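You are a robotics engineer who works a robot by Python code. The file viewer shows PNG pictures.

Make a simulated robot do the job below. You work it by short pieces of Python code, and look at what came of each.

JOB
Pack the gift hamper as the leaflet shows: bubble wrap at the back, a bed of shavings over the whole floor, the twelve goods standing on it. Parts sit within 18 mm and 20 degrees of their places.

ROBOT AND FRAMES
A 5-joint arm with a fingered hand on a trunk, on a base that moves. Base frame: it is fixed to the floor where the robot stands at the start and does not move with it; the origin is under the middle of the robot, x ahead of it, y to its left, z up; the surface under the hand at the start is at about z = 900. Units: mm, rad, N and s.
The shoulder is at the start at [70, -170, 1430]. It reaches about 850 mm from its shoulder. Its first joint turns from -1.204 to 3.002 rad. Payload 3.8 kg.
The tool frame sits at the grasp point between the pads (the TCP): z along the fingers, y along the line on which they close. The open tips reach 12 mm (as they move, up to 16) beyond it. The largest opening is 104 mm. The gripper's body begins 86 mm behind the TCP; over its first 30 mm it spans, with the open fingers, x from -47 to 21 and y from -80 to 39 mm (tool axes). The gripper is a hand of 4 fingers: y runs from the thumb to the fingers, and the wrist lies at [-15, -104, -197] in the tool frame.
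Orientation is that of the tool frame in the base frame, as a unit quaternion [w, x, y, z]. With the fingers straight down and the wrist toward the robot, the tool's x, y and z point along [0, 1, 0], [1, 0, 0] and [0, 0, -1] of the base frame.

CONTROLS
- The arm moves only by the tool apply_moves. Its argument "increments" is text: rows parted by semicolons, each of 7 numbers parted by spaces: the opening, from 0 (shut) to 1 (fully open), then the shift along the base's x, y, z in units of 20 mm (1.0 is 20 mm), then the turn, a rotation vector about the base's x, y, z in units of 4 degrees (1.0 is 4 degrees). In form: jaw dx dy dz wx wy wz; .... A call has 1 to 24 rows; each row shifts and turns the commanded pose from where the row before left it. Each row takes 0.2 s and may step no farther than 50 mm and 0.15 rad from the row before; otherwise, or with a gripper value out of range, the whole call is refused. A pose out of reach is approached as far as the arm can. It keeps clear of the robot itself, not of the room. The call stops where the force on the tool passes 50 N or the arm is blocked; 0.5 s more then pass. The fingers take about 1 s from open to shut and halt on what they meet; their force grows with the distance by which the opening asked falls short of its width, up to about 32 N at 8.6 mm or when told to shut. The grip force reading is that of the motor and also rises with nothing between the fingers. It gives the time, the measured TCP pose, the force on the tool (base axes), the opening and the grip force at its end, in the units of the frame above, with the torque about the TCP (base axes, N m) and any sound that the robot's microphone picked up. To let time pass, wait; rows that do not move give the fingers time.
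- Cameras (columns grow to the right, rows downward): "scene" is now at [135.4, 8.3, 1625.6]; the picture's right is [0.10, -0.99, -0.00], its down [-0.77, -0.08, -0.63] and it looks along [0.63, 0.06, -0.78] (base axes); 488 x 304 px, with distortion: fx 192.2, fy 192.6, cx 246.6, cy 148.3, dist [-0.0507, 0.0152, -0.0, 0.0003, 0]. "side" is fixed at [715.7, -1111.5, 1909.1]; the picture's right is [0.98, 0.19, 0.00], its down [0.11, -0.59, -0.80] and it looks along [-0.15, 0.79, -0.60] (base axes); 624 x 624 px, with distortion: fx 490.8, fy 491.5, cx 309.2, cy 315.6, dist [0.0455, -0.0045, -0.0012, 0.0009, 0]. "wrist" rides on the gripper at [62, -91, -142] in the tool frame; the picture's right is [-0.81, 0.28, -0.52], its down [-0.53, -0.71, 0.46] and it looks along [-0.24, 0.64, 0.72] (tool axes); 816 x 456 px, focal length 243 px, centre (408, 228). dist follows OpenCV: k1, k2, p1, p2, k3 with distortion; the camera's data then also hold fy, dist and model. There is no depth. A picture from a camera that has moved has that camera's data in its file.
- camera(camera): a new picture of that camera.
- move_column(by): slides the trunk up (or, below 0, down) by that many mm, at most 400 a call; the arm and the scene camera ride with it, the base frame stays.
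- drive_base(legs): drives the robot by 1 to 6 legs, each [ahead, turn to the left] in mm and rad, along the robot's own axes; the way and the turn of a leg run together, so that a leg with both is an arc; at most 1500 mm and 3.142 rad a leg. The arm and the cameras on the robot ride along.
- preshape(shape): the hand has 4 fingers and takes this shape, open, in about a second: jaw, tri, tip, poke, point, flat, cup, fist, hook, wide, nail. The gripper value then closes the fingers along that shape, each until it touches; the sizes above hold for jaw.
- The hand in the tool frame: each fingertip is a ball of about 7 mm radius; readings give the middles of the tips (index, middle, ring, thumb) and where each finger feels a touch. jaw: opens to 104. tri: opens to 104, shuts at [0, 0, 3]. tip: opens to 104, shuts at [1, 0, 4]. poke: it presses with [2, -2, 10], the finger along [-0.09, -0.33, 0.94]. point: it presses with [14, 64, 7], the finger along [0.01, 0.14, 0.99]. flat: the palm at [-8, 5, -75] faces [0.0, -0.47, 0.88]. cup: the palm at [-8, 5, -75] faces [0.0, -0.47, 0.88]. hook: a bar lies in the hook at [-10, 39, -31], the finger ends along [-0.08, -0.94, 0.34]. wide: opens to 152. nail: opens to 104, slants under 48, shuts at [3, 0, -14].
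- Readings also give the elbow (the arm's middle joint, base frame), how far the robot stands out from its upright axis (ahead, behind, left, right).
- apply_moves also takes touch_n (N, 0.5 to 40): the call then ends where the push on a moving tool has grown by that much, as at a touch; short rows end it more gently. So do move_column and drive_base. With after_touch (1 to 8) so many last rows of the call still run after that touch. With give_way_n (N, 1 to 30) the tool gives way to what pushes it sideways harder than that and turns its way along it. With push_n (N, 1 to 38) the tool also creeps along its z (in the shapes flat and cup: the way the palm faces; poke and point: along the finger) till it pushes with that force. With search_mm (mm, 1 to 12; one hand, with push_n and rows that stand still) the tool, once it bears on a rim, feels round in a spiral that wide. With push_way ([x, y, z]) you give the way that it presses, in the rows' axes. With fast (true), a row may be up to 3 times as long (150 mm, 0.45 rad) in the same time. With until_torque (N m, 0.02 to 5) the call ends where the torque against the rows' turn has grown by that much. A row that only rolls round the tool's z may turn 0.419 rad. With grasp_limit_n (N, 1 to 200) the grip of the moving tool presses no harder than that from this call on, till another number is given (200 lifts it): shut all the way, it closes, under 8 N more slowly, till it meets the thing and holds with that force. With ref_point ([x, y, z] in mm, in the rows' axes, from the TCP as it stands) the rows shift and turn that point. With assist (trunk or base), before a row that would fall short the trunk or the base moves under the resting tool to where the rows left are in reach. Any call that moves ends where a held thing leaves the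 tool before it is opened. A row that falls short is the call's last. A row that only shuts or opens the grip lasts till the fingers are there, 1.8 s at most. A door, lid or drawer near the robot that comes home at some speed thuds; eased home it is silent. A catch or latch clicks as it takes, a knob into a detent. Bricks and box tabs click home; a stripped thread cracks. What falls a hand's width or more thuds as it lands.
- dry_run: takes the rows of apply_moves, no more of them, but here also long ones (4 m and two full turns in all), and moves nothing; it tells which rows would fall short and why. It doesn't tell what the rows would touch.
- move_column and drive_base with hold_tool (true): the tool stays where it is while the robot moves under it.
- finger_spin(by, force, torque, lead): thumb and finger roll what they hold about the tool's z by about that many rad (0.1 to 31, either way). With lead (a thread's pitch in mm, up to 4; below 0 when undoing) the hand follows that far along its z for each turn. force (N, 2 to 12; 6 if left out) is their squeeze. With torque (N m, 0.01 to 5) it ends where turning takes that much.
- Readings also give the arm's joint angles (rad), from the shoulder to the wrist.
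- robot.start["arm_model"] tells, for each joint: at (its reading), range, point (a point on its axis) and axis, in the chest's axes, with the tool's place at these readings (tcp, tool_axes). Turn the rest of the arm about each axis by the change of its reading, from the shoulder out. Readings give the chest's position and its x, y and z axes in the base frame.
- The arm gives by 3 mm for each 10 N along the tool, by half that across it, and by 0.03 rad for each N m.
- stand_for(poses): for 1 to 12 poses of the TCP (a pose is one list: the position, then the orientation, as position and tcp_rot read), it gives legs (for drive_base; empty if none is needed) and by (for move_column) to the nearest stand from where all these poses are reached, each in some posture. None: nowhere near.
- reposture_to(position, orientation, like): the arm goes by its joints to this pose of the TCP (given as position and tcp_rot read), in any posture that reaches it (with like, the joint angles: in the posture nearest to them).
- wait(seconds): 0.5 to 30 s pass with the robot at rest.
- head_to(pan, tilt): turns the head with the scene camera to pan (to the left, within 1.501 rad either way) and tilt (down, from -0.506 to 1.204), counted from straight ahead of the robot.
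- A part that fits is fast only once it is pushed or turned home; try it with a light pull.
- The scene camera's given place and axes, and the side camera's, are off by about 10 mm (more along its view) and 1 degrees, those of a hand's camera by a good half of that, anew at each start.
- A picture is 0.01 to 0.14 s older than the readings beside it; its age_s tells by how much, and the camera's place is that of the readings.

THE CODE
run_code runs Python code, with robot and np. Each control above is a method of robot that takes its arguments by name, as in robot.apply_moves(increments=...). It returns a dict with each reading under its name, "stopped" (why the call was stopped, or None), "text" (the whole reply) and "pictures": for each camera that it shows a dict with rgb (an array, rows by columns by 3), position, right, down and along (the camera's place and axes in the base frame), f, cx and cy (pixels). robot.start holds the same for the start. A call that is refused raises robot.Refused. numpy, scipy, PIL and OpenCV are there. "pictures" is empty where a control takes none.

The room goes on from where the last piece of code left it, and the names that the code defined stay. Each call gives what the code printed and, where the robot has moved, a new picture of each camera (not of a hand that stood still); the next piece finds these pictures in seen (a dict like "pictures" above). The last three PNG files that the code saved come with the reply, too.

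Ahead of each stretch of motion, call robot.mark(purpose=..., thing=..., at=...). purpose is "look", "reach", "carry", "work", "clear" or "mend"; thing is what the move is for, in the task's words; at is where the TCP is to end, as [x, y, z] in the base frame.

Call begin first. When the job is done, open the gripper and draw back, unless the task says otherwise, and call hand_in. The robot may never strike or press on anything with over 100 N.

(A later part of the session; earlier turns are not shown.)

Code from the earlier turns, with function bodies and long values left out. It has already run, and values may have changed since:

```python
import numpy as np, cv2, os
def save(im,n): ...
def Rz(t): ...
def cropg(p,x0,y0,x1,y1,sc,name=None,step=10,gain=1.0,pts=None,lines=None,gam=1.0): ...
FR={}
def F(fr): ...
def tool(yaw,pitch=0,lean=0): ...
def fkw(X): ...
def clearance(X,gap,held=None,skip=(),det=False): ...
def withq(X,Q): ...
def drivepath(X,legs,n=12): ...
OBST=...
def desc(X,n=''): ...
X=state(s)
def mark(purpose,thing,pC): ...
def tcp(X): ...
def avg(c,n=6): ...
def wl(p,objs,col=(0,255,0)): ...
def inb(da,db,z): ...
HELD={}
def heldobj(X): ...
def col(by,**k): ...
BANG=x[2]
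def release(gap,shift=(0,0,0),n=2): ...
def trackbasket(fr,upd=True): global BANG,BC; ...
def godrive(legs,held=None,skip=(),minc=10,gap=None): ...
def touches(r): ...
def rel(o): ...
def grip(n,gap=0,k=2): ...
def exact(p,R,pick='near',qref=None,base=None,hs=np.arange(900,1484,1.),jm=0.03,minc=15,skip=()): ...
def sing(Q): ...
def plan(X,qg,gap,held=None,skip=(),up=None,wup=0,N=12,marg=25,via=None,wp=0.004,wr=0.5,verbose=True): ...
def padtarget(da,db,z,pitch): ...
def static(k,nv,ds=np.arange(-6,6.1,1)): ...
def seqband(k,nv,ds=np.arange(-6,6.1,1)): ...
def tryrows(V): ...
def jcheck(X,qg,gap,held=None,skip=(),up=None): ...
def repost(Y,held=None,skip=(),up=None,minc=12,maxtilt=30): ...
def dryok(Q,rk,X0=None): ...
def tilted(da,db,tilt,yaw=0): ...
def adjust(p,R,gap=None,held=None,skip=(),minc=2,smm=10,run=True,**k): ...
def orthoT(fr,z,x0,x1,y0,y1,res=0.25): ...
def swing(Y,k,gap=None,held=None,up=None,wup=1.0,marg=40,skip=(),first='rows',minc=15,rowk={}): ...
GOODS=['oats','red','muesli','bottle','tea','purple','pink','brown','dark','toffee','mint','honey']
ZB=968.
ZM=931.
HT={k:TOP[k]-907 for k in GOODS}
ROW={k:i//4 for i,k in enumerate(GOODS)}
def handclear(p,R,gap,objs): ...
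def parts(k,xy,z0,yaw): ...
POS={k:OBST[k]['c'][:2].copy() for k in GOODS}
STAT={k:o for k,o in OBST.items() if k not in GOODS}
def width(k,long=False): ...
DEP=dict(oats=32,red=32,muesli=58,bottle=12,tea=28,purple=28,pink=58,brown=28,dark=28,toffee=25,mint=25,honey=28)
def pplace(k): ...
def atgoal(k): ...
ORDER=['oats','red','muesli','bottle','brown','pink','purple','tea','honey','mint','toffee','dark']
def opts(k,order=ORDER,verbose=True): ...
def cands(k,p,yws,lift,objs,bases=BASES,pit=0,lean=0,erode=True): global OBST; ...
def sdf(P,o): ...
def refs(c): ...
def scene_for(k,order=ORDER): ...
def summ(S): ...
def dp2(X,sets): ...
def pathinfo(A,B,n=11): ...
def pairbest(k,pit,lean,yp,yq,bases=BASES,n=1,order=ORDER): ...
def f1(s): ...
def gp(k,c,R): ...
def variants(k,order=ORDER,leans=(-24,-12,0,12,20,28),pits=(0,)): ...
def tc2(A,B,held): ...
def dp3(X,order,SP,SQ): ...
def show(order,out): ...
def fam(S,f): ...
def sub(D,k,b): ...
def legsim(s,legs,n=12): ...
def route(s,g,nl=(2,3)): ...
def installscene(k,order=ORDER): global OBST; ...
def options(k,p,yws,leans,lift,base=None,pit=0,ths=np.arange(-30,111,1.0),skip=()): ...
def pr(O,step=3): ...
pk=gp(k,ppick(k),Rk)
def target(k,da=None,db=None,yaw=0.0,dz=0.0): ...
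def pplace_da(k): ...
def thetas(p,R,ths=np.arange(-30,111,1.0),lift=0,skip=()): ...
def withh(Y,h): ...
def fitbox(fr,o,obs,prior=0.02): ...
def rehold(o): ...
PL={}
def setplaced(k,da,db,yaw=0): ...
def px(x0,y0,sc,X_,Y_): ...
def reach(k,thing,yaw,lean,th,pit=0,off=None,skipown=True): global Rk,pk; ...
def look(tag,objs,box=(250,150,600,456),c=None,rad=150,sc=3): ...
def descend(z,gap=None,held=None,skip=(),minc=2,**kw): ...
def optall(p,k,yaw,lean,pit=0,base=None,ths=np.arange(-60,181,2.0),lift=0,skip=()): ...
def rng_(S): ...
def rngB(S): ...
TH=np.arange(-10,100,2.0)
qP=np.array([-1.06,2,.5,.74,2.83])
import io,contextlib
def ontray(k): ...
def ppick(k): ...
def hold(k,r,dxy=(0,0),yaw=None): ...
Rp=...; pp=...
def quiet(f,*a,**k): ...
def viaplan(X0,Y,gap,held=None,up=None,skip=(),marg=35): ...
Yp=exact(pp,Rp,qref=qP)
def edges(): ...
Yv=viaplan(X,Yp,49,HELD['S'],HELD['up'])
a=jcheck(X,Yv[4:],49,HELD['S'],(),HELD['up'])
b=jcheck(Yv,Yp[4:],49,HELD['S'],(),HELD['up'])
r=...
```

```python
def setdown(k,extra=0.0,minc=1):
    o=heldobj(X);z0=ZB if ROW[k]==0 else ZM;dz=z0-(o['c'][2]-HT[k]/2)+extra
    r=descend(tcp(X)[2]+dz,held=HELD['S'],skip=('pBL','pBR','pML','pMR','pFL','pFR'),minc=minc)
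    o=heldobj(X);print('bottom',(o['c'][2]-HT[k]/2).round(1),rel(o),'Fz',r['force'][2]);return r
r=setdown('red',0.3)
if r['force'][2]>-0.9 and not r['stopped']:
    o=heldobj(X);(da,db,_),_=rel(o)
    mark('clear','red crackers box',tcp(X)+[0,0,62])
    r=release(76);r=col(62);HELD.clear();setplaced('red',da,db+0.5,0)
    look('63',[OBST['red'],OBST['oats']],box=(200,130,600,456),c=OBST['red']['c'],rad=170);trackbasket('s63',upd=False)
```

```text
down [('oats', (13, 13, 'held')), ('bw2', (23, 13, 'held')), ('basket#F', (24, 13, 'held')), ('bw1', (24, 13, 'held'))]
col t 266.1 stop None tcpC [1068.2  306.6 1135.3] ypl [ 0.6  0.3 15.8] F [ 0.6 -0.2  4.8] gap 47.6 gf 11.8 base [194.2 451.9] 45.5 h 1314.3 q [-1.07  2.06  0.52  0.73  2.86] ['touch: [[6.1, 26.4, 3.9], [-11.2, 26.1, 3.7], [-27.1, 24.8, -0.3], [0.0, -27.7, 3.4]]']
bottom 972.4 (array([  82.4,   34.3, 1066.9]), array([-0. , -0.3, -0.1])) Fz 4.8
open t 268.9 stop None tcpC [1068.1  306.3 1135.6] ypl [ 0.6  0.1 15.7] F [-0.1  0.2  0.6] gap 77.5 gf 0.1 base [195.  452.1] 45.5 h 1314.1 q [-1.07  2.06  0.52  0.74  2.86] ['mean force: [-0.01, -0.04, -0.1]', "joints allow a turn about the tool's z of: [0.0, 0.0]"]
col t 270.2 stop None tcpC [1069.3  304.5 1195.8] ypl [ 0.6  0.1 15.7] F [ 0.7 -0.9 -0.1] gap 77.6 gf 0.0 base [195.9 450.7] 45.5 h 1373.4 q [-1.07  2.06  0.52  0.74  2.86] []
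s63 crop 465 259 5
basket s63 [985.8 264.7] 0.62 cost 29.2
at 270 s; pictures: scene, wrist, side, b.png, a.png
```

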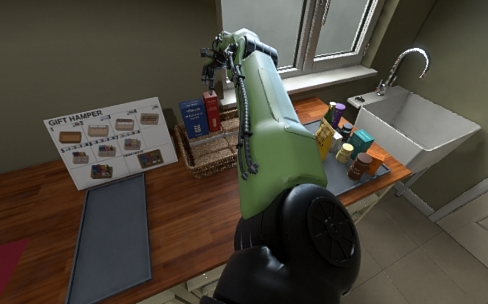

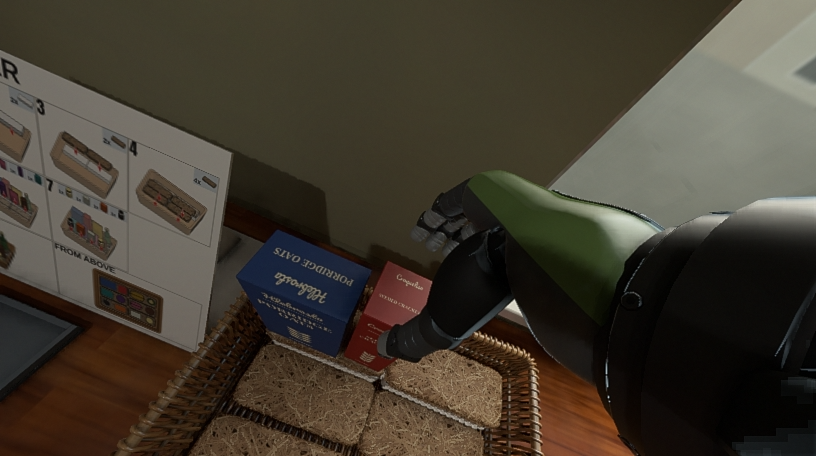

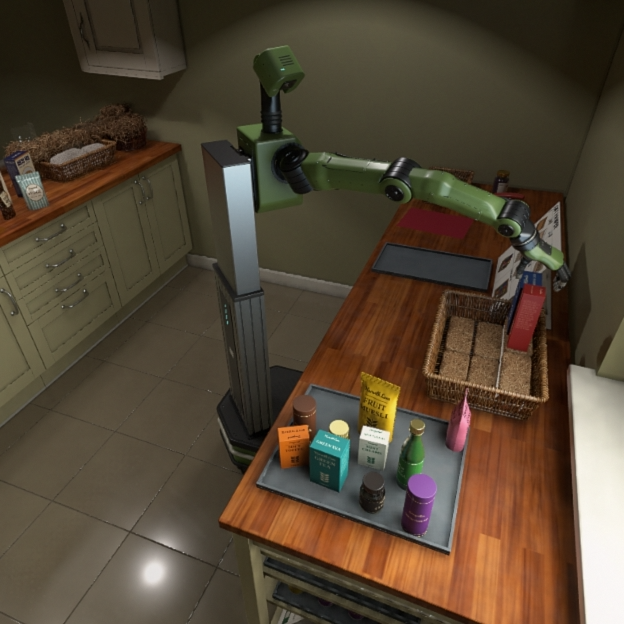

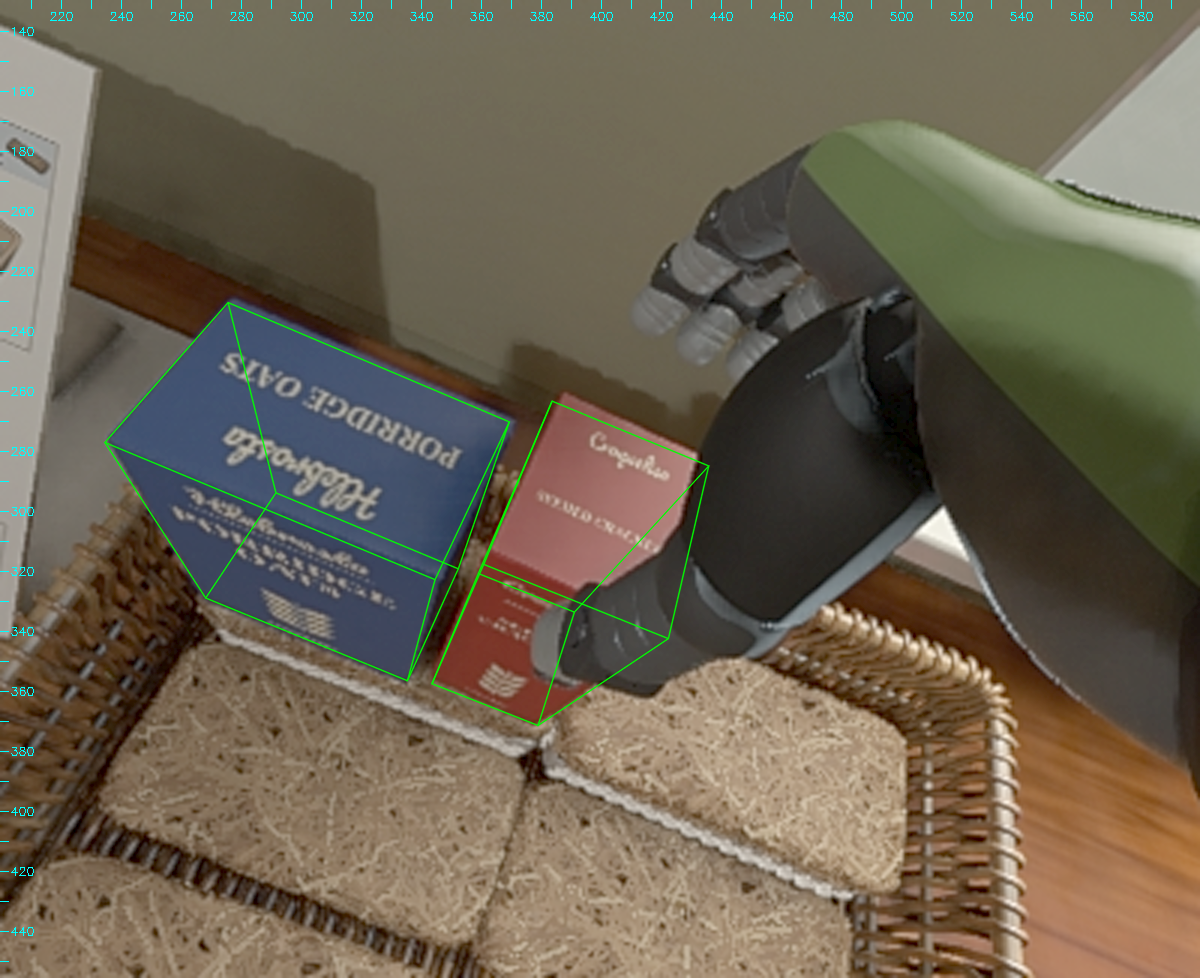

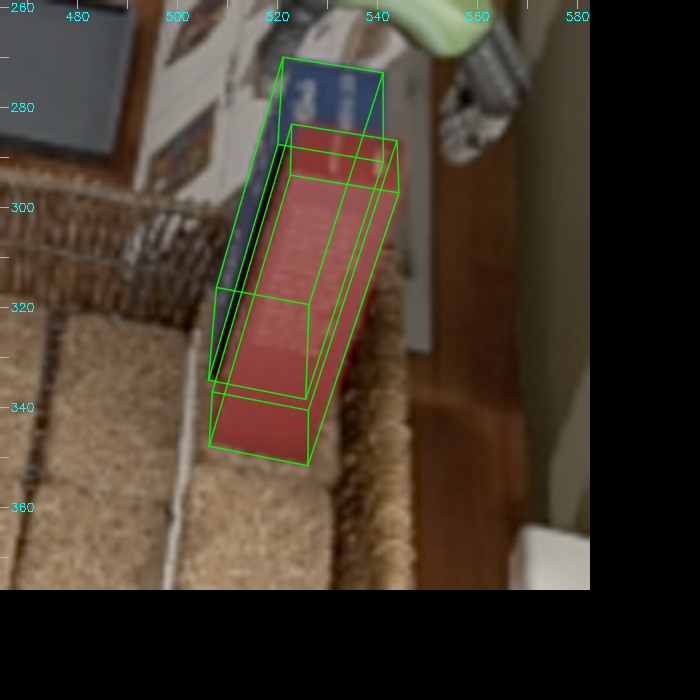

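```python
ZB=971.;ZM=933.;setplaced('red',83.3,34.3,0);setplaced('oats',81.5,121.5,-0.7)
def atgoal(k):
    if k in PL: return parts(k,inb(PL[k][0],PL[k][1],0)[:2],ZB if ROW[k]==0 else ZM,np.degrees(BANG)+PL[k][2])
    return parts(k,pplace(k)[:2],ZB if ROW[k]==0 else ZM,np.degrees(BANG))
def table(k,bases,yps,yqs,leans,pit=0,order=ORDER):
    global OBST
    keep=OBST;i=order.index(k);placed=dict(STAT);left={}
    for j in order[:i]: placed.update(atgoal(j))
    for j in order[i+1:]: left.update(ontray(j))
    w=width(k,k in('tea','mint','toffee'));g=(w+14.6)/np.cos(np.radians(pit))-15.4
    try:
        OBST=scene_for(k,order)
        for ln in leans:
            print(k,'lean',ln,'pit',pit,'clear pick',[handclear(gp(k,ppick(k),tool(y,pit,ln)),tool(y,pit,ln),g+20,left)[0] for y in yps],'place',[handclear(gp(k,pplace(k),tool(y+.7,pit,ln)),tool(y+.7,pit,ln),g+8,placed)[0] for y in yqs])
            for b_ in bases:
                print('    b',b_,'pick',' '.join('%d:%s'%(y,rngB(optall(ppick(k),k,y,ln,pit,base=b_,ths=TH,lift=120))) for y in yps),'| place',' '.join('%d:%s'%(y,rngB(optall(pplace(k),k,y+.7,ln,pit,base=b_,ths=TH,lift=55 if ROW[k]==0 else 90))) for y in yqs))
    finally: OBST=keep
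TH=np.arange(-25,100,1.0);BB=[(198,190),(198,220),(198,250)]
table('muesli',BB,[78],[0],(12,16,20,24))
table('bottle',BB,[0,15,30,45],[0,15,30],(0,12))
table('brown',BB,[30,45,60,75],[60,75,90],(0,))
table('pink',BB,[-1],[0,6],(0,12,20,28));table('pink',BB,[-1],[0],(0,12),pit=8)
table('purple',BB,[0,15,30],[60,75],(-12,0))
```

```text
muesli lean 12 pit 0 clear pick [48.4] place [46.7]
    b (198, 190) pick 78:12..22 | place 0:-
    b (198, 220) pick 78:12..22 | place 0:-
    b (198, 250) pick 78:12..25 | place 0:-
muesli lean 16 pit 0 clear pick [48.5] place [46.8]
    b (198, 190) pick 78:14..24 | place 0:-
    b (198, 220) pick 78:14..26 | place 0:-
    b (198, 250) pick 78:14..29 | place 0:-
muesli lean 20 pit 0 clear pick [48.7] place [47.0]
    b (198, 190) pick 78:16..28 | place 0:61..68
    b (198, 220) pick 78:16..29 | place 0:56..68
    b (198, 250) pick 78:17..29 | place 0:51..67
muesli lean 24 pit 0 clear pick [44.9] place [47.2]
    b (198, 190) pick 78:18..32 | place 0:59..70
    b (198, 220) pick 78:19..32 | place 0:55..67
    b (198, 250) pick 78:21..31 | place 0:51..75
bottle lean 0 pit 0 clear pick [65.0, 72.0, 80.1, 82.5] place [18.2, 10.1, 2.7]
    b (198, 190) pick 0:3..7 15:3..13 30:9..18 45:16..24 | place 0:- 15:- 30:47..63
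    b (198, 220) pick 0:1..8 15:4..14 30:11..20 45:20..29 | place 0:- 15:- 30:49..65
    b (198, 250) pick 0:0..10 15:7..17 30:14..25 45:- | place 0:- 15:- 30:-
bottle lean 12 pit 0 clear pick [62.0, 69.3, 77.6, 83.2] place [18.5, 10.5, 3.1]
    b (198, 190) pick 0:4..14 15:11..20 30:19..28 45:- | place 0:- 15:48..69 30:-
    b (198, 220) pick 0:5..16 15:13..23 30:26..34 45:- | place 0:- 15:51..63 30:-
    b (198, 250) pick 0:8..19 15:18..31 30:- 45:- | place 0:- 15:- 30:-
brown lean 0 pit 0 clear pick [17.3, 27.3, 26.1, 15.6] place [7.0, 15.5, 19.8]
    b (198, 190) pick 30:-17..-5 45:-14..-4 60:-13..-3 75:-12..-2 | place 60:40..61 75:48..71 90:-
    b (198, 220) pick 30:-18..-6 45:-16..-5 60:-14..-4 75:-13..-2 | place 60:39..68 75:48..63 90:-
    b (198, 250) pick 30:-19..-7 45:-17..-6 60:-14..-4 75:-13..-2 | place 60:39..70 75:50..61 90:-
pink lean 0 pit 0 clear pick [154.9] place [1.9, 1.3]
    b (198, 190) pick -1:- | place 0:- 6:-
    b (198, 220) pick -1:- | place 0:- 6:-
    b (198, 250) pick -1:- | place 0:- 6:-
pink lean 12 pit 0 clear pick [142.1] place [1.9, 0.5]
    b (198, 190) pick -1:14..38 | place 0:- 6:-
    b (198, 220) pick -1:14..38 | place 0:- 6:-
    b (198, 250) pick -1:13..40 | place 0:- 6:34..50
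pink lean 20 pit 0 clear pick [128.3] place [1.9, -0.0]
    b (198, 190) pick -1:16..41 | place 0:51..55 6:42..57
    b (198, 220) pick -1:16..41 | place 0:45..54 6:38..56
    b (198, 250) pick -1:17..41 | place 0:40..52 6:33..54
pink lean 28 pit 0 clear pick [114.1] place [1.9, -0.5]
    b (198, 190) pick -1:20..40 | place 0:47..58 6:42..59
    b (198, 220) pick -1:21..45 | place 0:42..56 6:38..57
    b (198, 250) pick -1:22..54 | place 0:38..54 6:35..54
pink lean 0 pit 8 clear pick [146.2] place [7.5]
    b (198, 190) pick -1:32..33 | place 0:-
    b (198, 220) pick -1:14..34 | place 0:-
    b (198, 250) pick -1:12..34 | place 0:-
pink lean 12 pit 8 clear pick [125.4] place [7.2]
    b (198, 190) pick -1:14..38 | place 0:-
    b (198, 220) pick -1:12..37 | place 0:-
    b (198, 250) pick -1:11..37 | place 0:38..50
purple lean -12 pit 0 clear pick [31.9, 33.6, 39.3] place [7.3, 9.6]
    b (198, 190) pick 0:- 15:8..46 30:19..37 | place 60:43..63 75:47..67
    b (198, 220) pick 0:- 15:14..36 30:- | place 60:41..61 75:45..64
    b (198, 250) pick 0:- 15:- 30:- | place 60:39..59 75:43..62
purple lean 0 pit 0 clear pick [33.0, 34.6, 40.1] place [2.9, 7.3]
    b (198, 190) pick 0:12..42 15:- 30:- | place 60:48..69 75:55..75
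    b (198, 220) pick 0:- 15:- 30:- | place 60:46..66 75:53..73
    b (198, 250) pick 0:- 15:- 30:- | place 60:44..64 75:51..71
at 270 s; pictures: none, as the robot has not moved
```

```python
k='muesli';print({j:(round(HT[j]),DEP[j]) for j in GOODS})
pr(options(k,ppick(k),[78.3],(22,),125,base=(200,198),skip=(k,k+'#t')),2);pr(options(k,pplace(k),[0.7],(22,),60,base=(200,198)),2)
for nl in ((2,),(3,)):
    legs,c=route(X[:3],np.array([202,198,np.radians(22)]),nl=nl);DP=drivepath(X,legs);print(legs,c,DP[:,0].min().round(),clearance(DP,78,None,(),True)[:3])
Rk=tool(78.3,0,22);pk=gp(k,ppick(k),Rk);Yk=exact(pk,Rk,base=DP[-1][:3],qref=np.array([-.9,1.9,.9,1.4,1.3]),skip=(k,k+'#t'));desc(Yk,'pick');jcheck(DP[-1],Yk[4:],78)
print(handclear(pk,Rk,78,{'seam':dict(k='b',c=np.r_[POS[k],1094.7-10],h=np.array([2,50,10]),R=Rz(np.radians(78.3)))}))
```

```text
{'oats': (168, 32), 'red': (189, 32), 'muesli': (188, 50), 'bottle': (198, 12), 'tea': (125, 28), 'purple': (139, 28), 'pink': (144, 50), 'brown': (118, 28), 'dark': (86, 28), 'toffee': (100, 25), 'mint': (94, 25), 'honey': (86, 28)}
   (22, 78.3) 17:h1087 18:h1056 19:h1034 20:h1270 22:h1297 24:h1318 26:h1335 28:h1350 | mid q [-0.97  2.05  1.    1.43  1.43]
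   (22, 0.7) 58:h1383 60:h1393 62:h1403 64:h1412 66:h1420 | mid q [-1.03  1.81  0.8   0.37  2.9 ]
[[-809.268, 0.618], [612.542, -1.029]] 5.5 -163.0 [('red', (21, 1, 'hand10')), ('oats', (54, 1, 'hand0')), ('bottle#t', (82, 23, 'hand15'))]
[[-310.74, 0.388], [-218.625, -0.513], [355.245, -0.285]] 4.48 -104.0 [('red', (21, 2, 'hand10')), ('oats', (42, 6, 'hand10')), ('bottle#t', (80, 28, 'hand5'))]
pick base [202. 198.] 22.0 h 1302.0 q [-0.98  2.05  1.01  1.41  1.43] tcp [ 751.  -110.9 1048.7] ypl [78.3 -0.  22. ] elbow [ 578. -158. 1365.]
 joint line: len 277.0 dev 26.0 sink 2.0 tilt None [('muesli#t', (8, 41, 'hand5')), ('bottle#t', (26, 25, 'hand10')), ('muesli', (52, 43, 'hand10')), ('bottle', (57, 28, 'hand10'))]
(9.3, 'seam', 20)
at 270 s; pictures: none, as the robot has not moved
```

```python
mark('reach','muesli pouch',pk)
r=col(40)
legs,c=route(X[:3],np.array([204,197,np.radians(22.5)]),nl=(3,))
r=godrive(legs)
pr(options(k,ppick(k),[78.3],(22,),125,skip=(k,k+'#t')),2);pr(options(k,pplace(k),[0.7],(20,22,24),60),2)
Yk=exact(pk,Rk,qref=Yk[4:],skip=(k,k+'#t'));desc(Yk,'pick')
```

```text
col t 271.3 stop None tcpC [1070.   304.9 1235.3] ypl [ 0.8 -0.1 15.9] F [-0.1 -0.  -0.3] gap 77.6 gf 0.0 base [197.  451.3] 45.5 h 1411.7 q [-1.07  2.06  0.51  0.75  2.86] []
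 drive [[-306.72, 0.4], [-226.2, -0.51], [356.15, -0.29]] a max 204.0 [('red', (60, 2, 'hand10')), ('oats', (81, 5, 'hand10')), ('wall', (96, 0, 'hand7'))]
drive t 276.9 stop None tcpC [ 939.5 -287.7 1237.1] ypl [-22.6   0.1  15.8] F [-0.4  0.   0.3] gap 77.6 gf 0.1 base [196.4 194.2] 22.09 h 1413.3 q [-1.07  2.06  0.51  0.75  2.86] []
   (22, 78.3) 17:h1122 18:h1072 19:h1046 20:h1260 22:h1289 24:h1312 26:h1330 28:h1345 30:h1358 | mid q [-0.96  2.06  1.    1.43  1.45]
   (20, 0.7) 61:h1398 63:h1406 65:h1414 67:h1421 | mid q [-1.08  1.8   0.76  0.37  2.91]
   (22, 0.7) 60:h1386 62:h1396 64:h1405 66:h1413 68:h1420 | mid q [-1.04  1.78  0.76  0.39  2.9 ]
   (24, 0.7) 59:h1373 61:h1384 63:h1394 65:h1403 67:h1412 69:h1420 | mid q [-1.    1.76  0.76  0.41  2.88]
pick base [196. 194.] 22.1 h 1291.0 q [-0.96  2.06  0.99  1.43  1.45] tcp [ 751.  -110.9 1048.7] ypl [78.3 -0.  22. ] elbow [ 574. -158. 1359.]
at 277 s; pictures: scene, wrist, side
```

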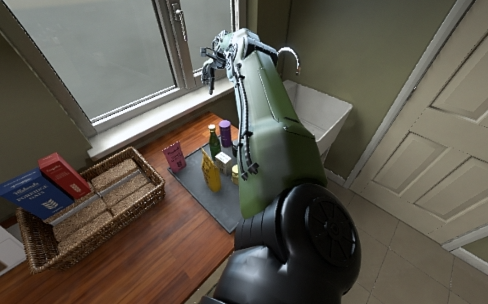

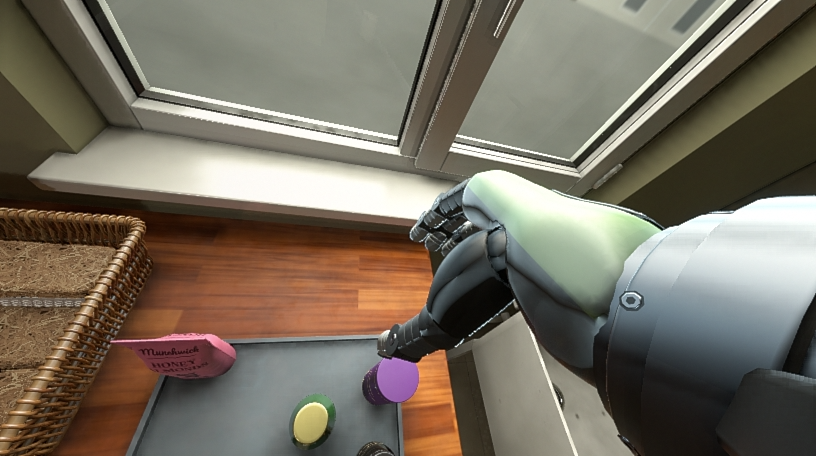

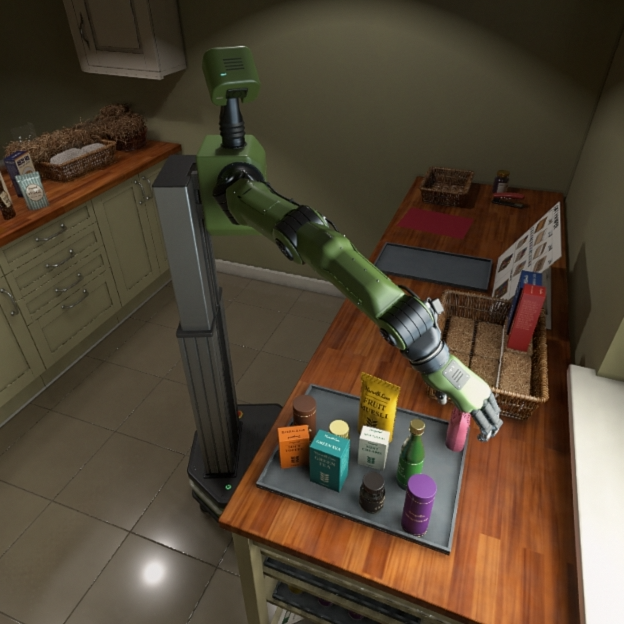

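```python
FR['w64']=('wrist',avg('wrist',3))
Rk=tool(78.3,0,24);pk=gp(k,ppick(k),Rk)+Rz(np.radians(78.3))@np.array([0,2,0]);Yk=exact(pk,Rk,qref=Yk[4:],skip=(k,k+'#t'));desc(Yk,'pick')
r=repost(Yk)
look('65',[OBST[j] for j in ('muesli','muesli#t','mint','honey','brown')],box=(200,150,620,456))
p=F('w64');save(cropg(p,80,300,460,456,4,gam=0.6,lines=wl(p,[OBST[j] for j in ('pink','pink#t','bottle','bottle#t','purple')])),'a.png')
```

```text
pick base [196. 194.] 22.1 h 1277.0 q [-0.95  2.07  0.97  1.49  1.48] tcp [ 749.2 -110.6 1048.7] ypl [78.3 -0.  24. ] elbow [ 576. -156. 1348.]
 joint line: len 273.0 dev 28.0 sink 6.0 tilt None [('bottle#t', (60, 26, 'hand10')), ('muesli#t', (63, 41, 'hand10')), ('bottle', (108, 28, 'hand10')), ('muesli', (112, 41, 'hand10'))]
repost t 279.2 stop None tcpC [ 750.9 -110.3 1183.6] ypl [78.3  0.4 24. ] F [-0.7  0.6 -0.2] gap 77.6 gf 0.1 base [199.3 194.1] 22.09 h 1412.6 q [-0.95  2.06  0.98  1.49  1.48] []
   off by [ 1.7  0.2 -1.1] [ 0.   -0.01  0.01 -0.   -0.  ]
at 279 s; pictures: scene, wrist, side, b.png, a.png
```

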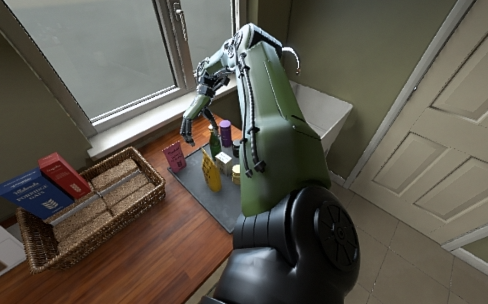

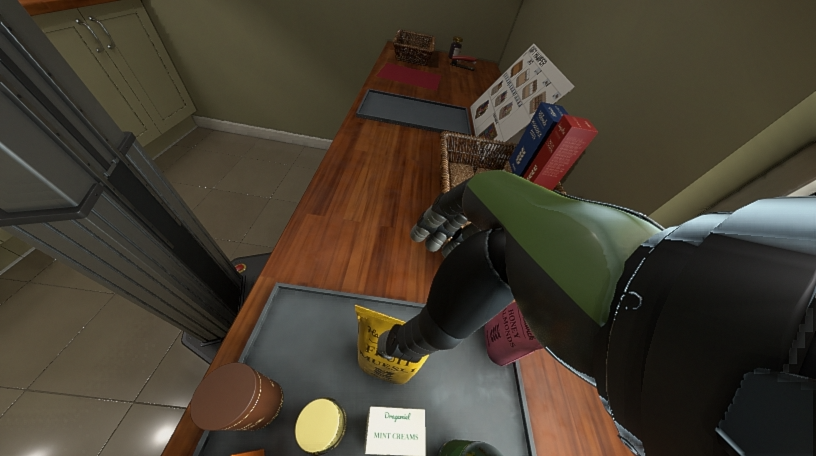

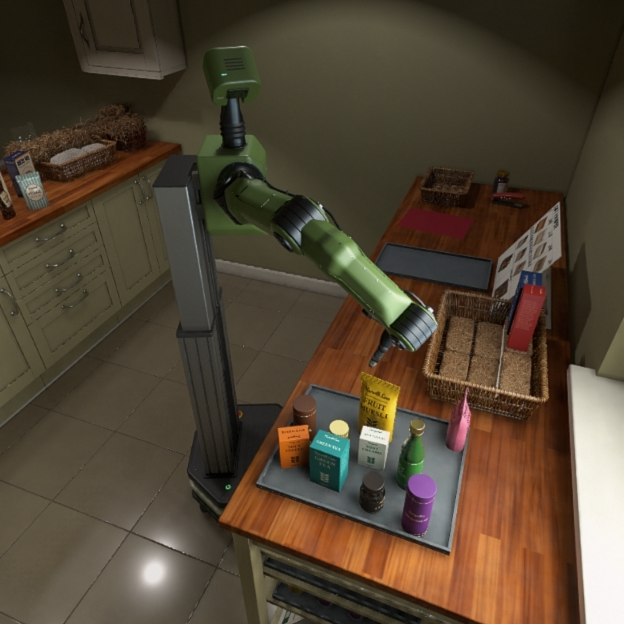

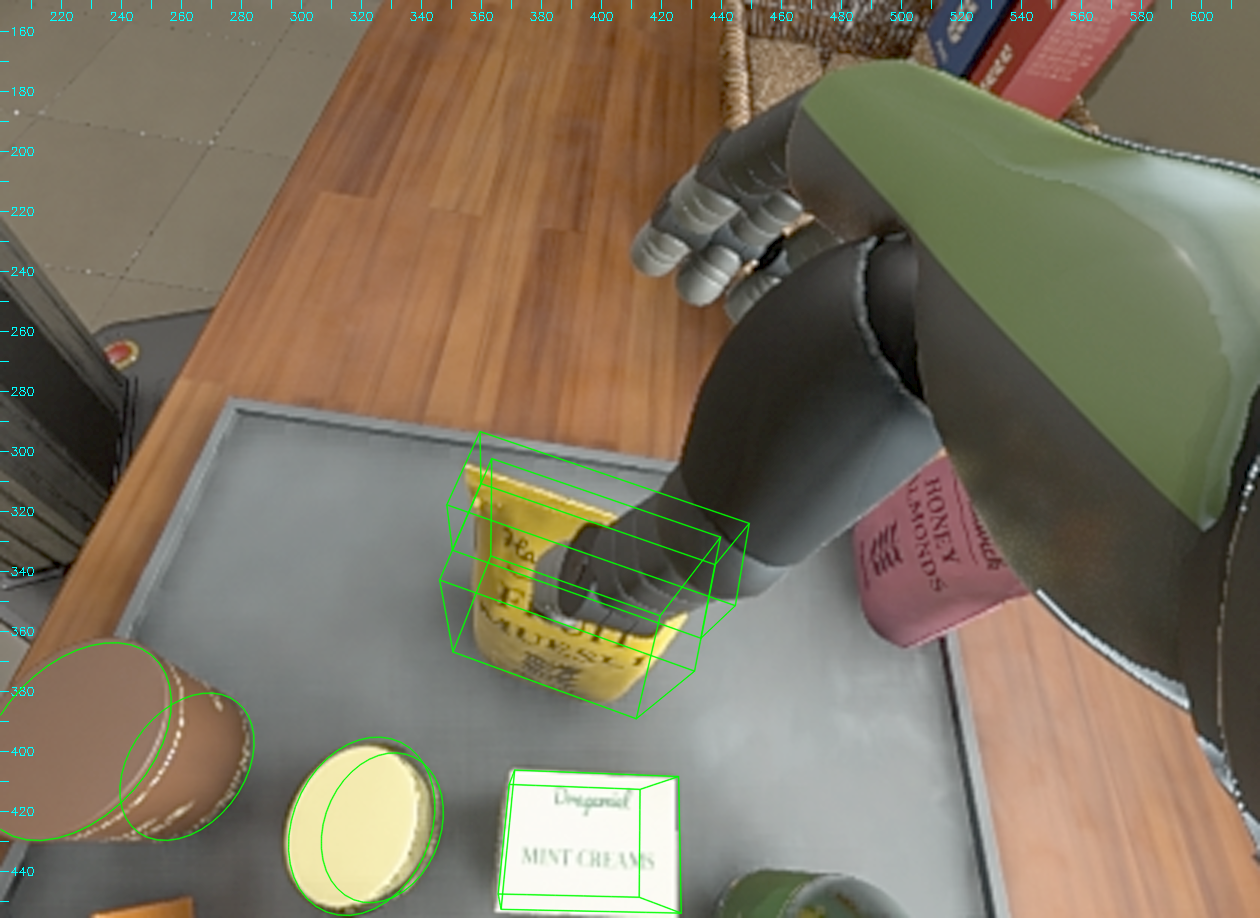

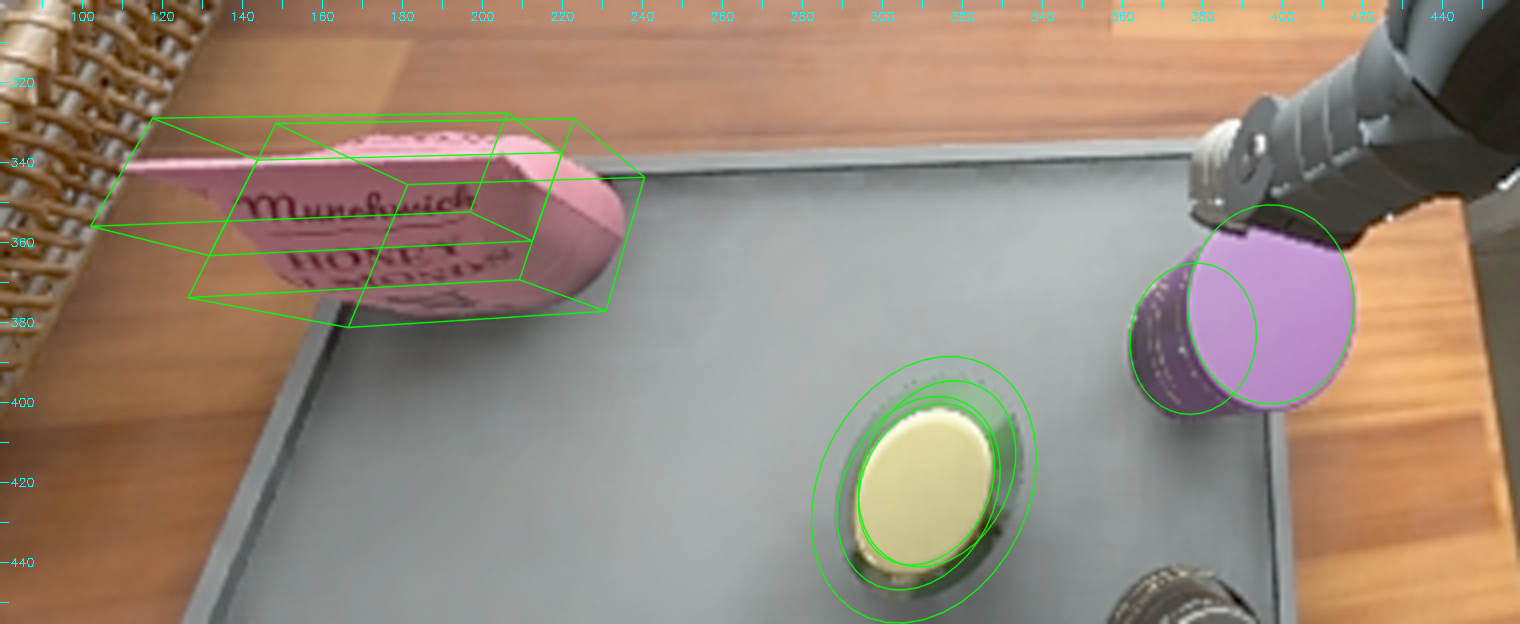

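```python
Y=withh(X,X[3]+pk[2]-tcp(X)[2]);p_,R_,_=fkw(Y)
full={'full':dict(k='b',c=np.r_[POS[k],907+HT[k]/2],h=np.array([25,50,HT[k]/2]),R=Rz(np.radians(78.3)))}
seam={'seam':dict(k='b',c=np.r_[POS[k],1094.7-10],h=np.array([2,50,10]),R=Rz(np.radians(78.3)))}
for dz in (0,3,6): print(dz,handclear(p_[0]+[0,0,dz],R_[0],77,full),handclear(p_[0]+[0,0,dz],R_[0],77,seam))
r=descend(pk[2]+3,skip=(k,k+'#t'))
print(touches(r))
if not r['stopped'] and np.linalg.norm(r['force'])<2.5:
    r=grip(14);print(r['fingertips'])
look('66',[OBST[j] for j in ('muesli','muesli#t')],box=(250,150,600,456),c=OBST['muesli']['c']+[0,0,40],rad=150)
```

```text
0 (2.5, 'full', 14) (8.3, 'seam', 20)
3 (5.1, 'full', 14) (10.7, 'seam', 20)
6 (7.8, 'full', 14) (13.2, 'seam', 20)
 down [('mint', (46, 13, 'hand15')), ('bottle#t', (47, 13, 'hand23')), ('honey#t', (66, 13, 'hand15')), ('honey', (77, 13, 'hand15'))]
col t 281.3 stop None tcpC [ 750.9 -110.6 1052.4] ypl [78.3  0.2 24. ] F [-0.5  0.2 -0.6] gap 77.6 gf 0.0 base [199.6 194.1] 22.09 h 1283.2 q [-0.95  2.07  0.98  1.48  1.48] []
[None, None, None, None]
grip t 283.8 stop None tcpC [ 751.  -110.5 1051.9] ypl [78.3  0.2 24. ] F [0.4 0.9 0.2] gap 26.5 gf 14.2 base [199.9 194. ] 22.09 h 1282.8 q [-0.95  2.07  0.98  1.48  1.48] ['mean force: [0.16, 0.15, 0.23]', 'touch: [[4.9, 12.7, 4.9], [-11.0, 14.9, 5.2], [-28.1, 15.3, 1.8], [-0.3, -18.2, 3.6]]', "joints allow a turn about the tool's z of: [0.0, 0.0]"]
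[[5.6, 18.2, 3.9], [-11.5, 20.9, 3.1], [-27.4, 20.1, -0.2], [0.1, -23.5, 3.2]]
s66 crop 316 341 5
at 284 s; pictures: scene, wrist, side, b.png, a.png
```

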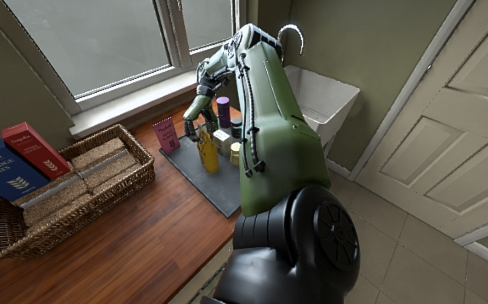

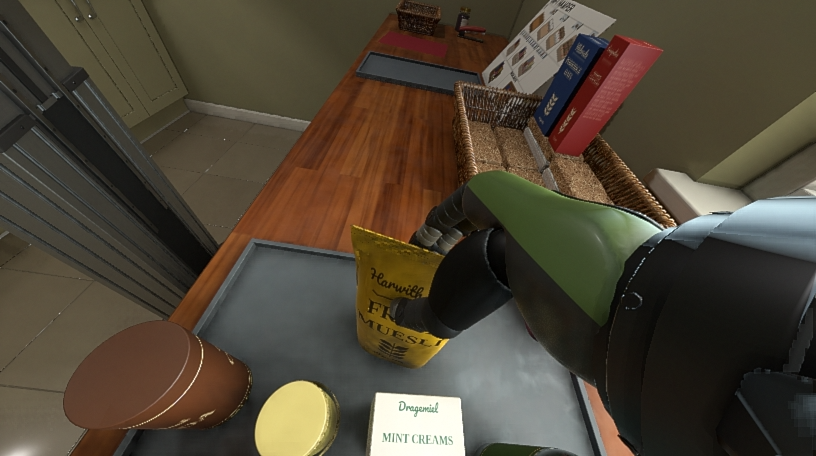

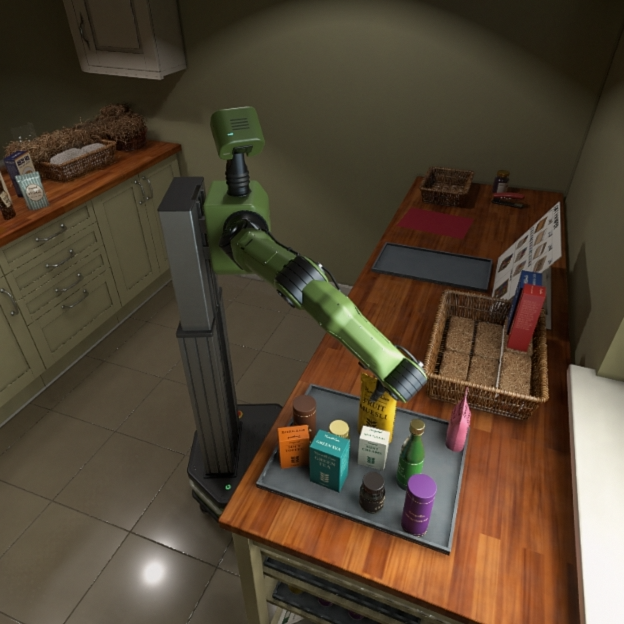

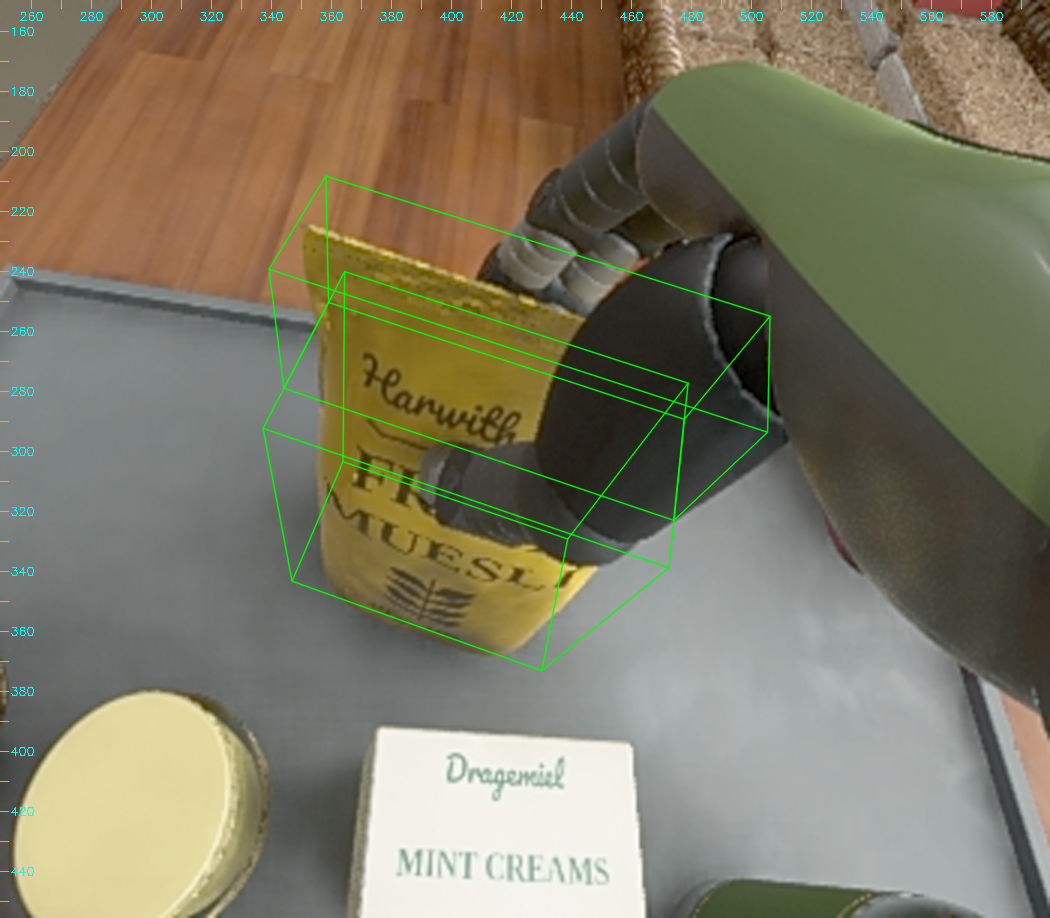

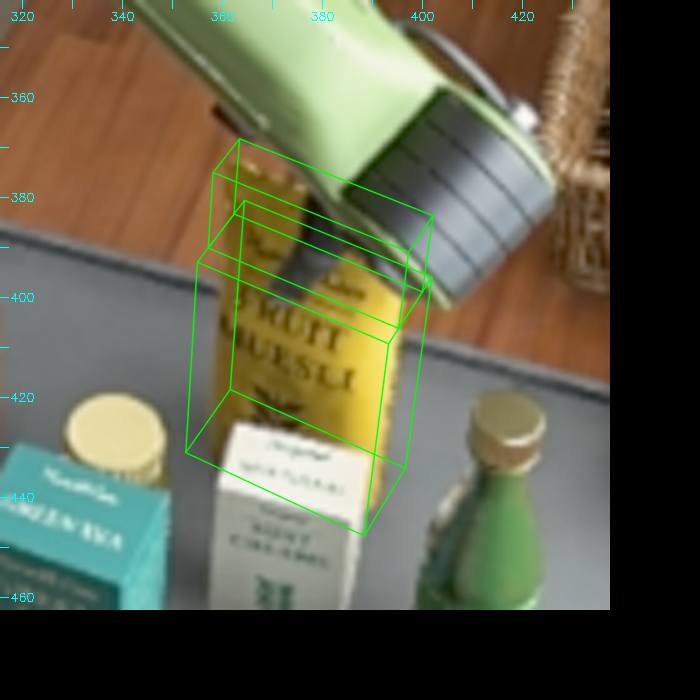

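```python
hold(k,r);edges()
def seamline(o): return o['c']+np.array([[0,1,1],[0,-1,1]])*o['h']@o['R'].T
pp,Rp=target(k,db=-55);S=thetas(pp,Rp,lift=55)
print([(int(np.degrees(s[2]).round()),int(s[3]),s[8].round(2)) for s in S])
mark('carry','muesli pouch',pp)
r=col(165)
print(r['fingertips'],r['torque']);o=heldobj(X)
look('67',[o,seamline(o)],c=o['c'],rad=150)
a=FR['w66'][1]['rgb'][200:400,330:480];b=FR['w67'][1]['rgb'][200:400,330:480];save(cv2.resize(np.hstack([a,b]),None,fx=4,fy=4,interpolation=cv2.INTER_CUBIC),'c.png')
```

```text
width 32.0 mid -2.2
model offset along the closing line -0.4
held muesli [-22.6  -2.2  45.8] 36
[(57, 1368, np.float64(2.96)), (58, 1374, np.float64(2.95)), (59, 1380, np.float64(2.93)), (60, 1385, np.float64(2.92)), (61, 1390, np.float64(2.91)), (62, 1396, np.float64(2.9)), (63, 1401, np.float64(2.88)), (64, 1405, np.float64(2.87)), (65, 1410, np.float64(2.86)), (66, 1414, np.float64(2.85)), (67, 1419, np.float64(2.84)), (68, 1423, np.float64(2.83)), (69, 1427, np.float64(2.82))]
col t 286.3 stop None tcpC [ 751.4 -110.8 1216.8] ypl [78.4  0.3 24.4] F [ 1.  -0.9 -2.6] gap 25.4 gf 14.2 base [199.6 193.8] 22.09 h 1443.6 q [-0.95  2.07  0.97  1.5   1.48] ['touch: [[6.2, 13.2, 5.0], [-11.1, 15.2, 5.3], [-28.1, 15.2, 1.6], [-1.4, -16.9, 3.5]]']
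[[5.2, 17.3, 4.3], [-11.5, 20.2, 3.8], [-27.4, 20.1, -0.2], [-0.5, -21.9, 3.3]] [0.0, 0.01, -0.04]
s67 crop 315 290 5
at 286 s; pictures: scene, wrist, side, b.png, a.png, c.png
```

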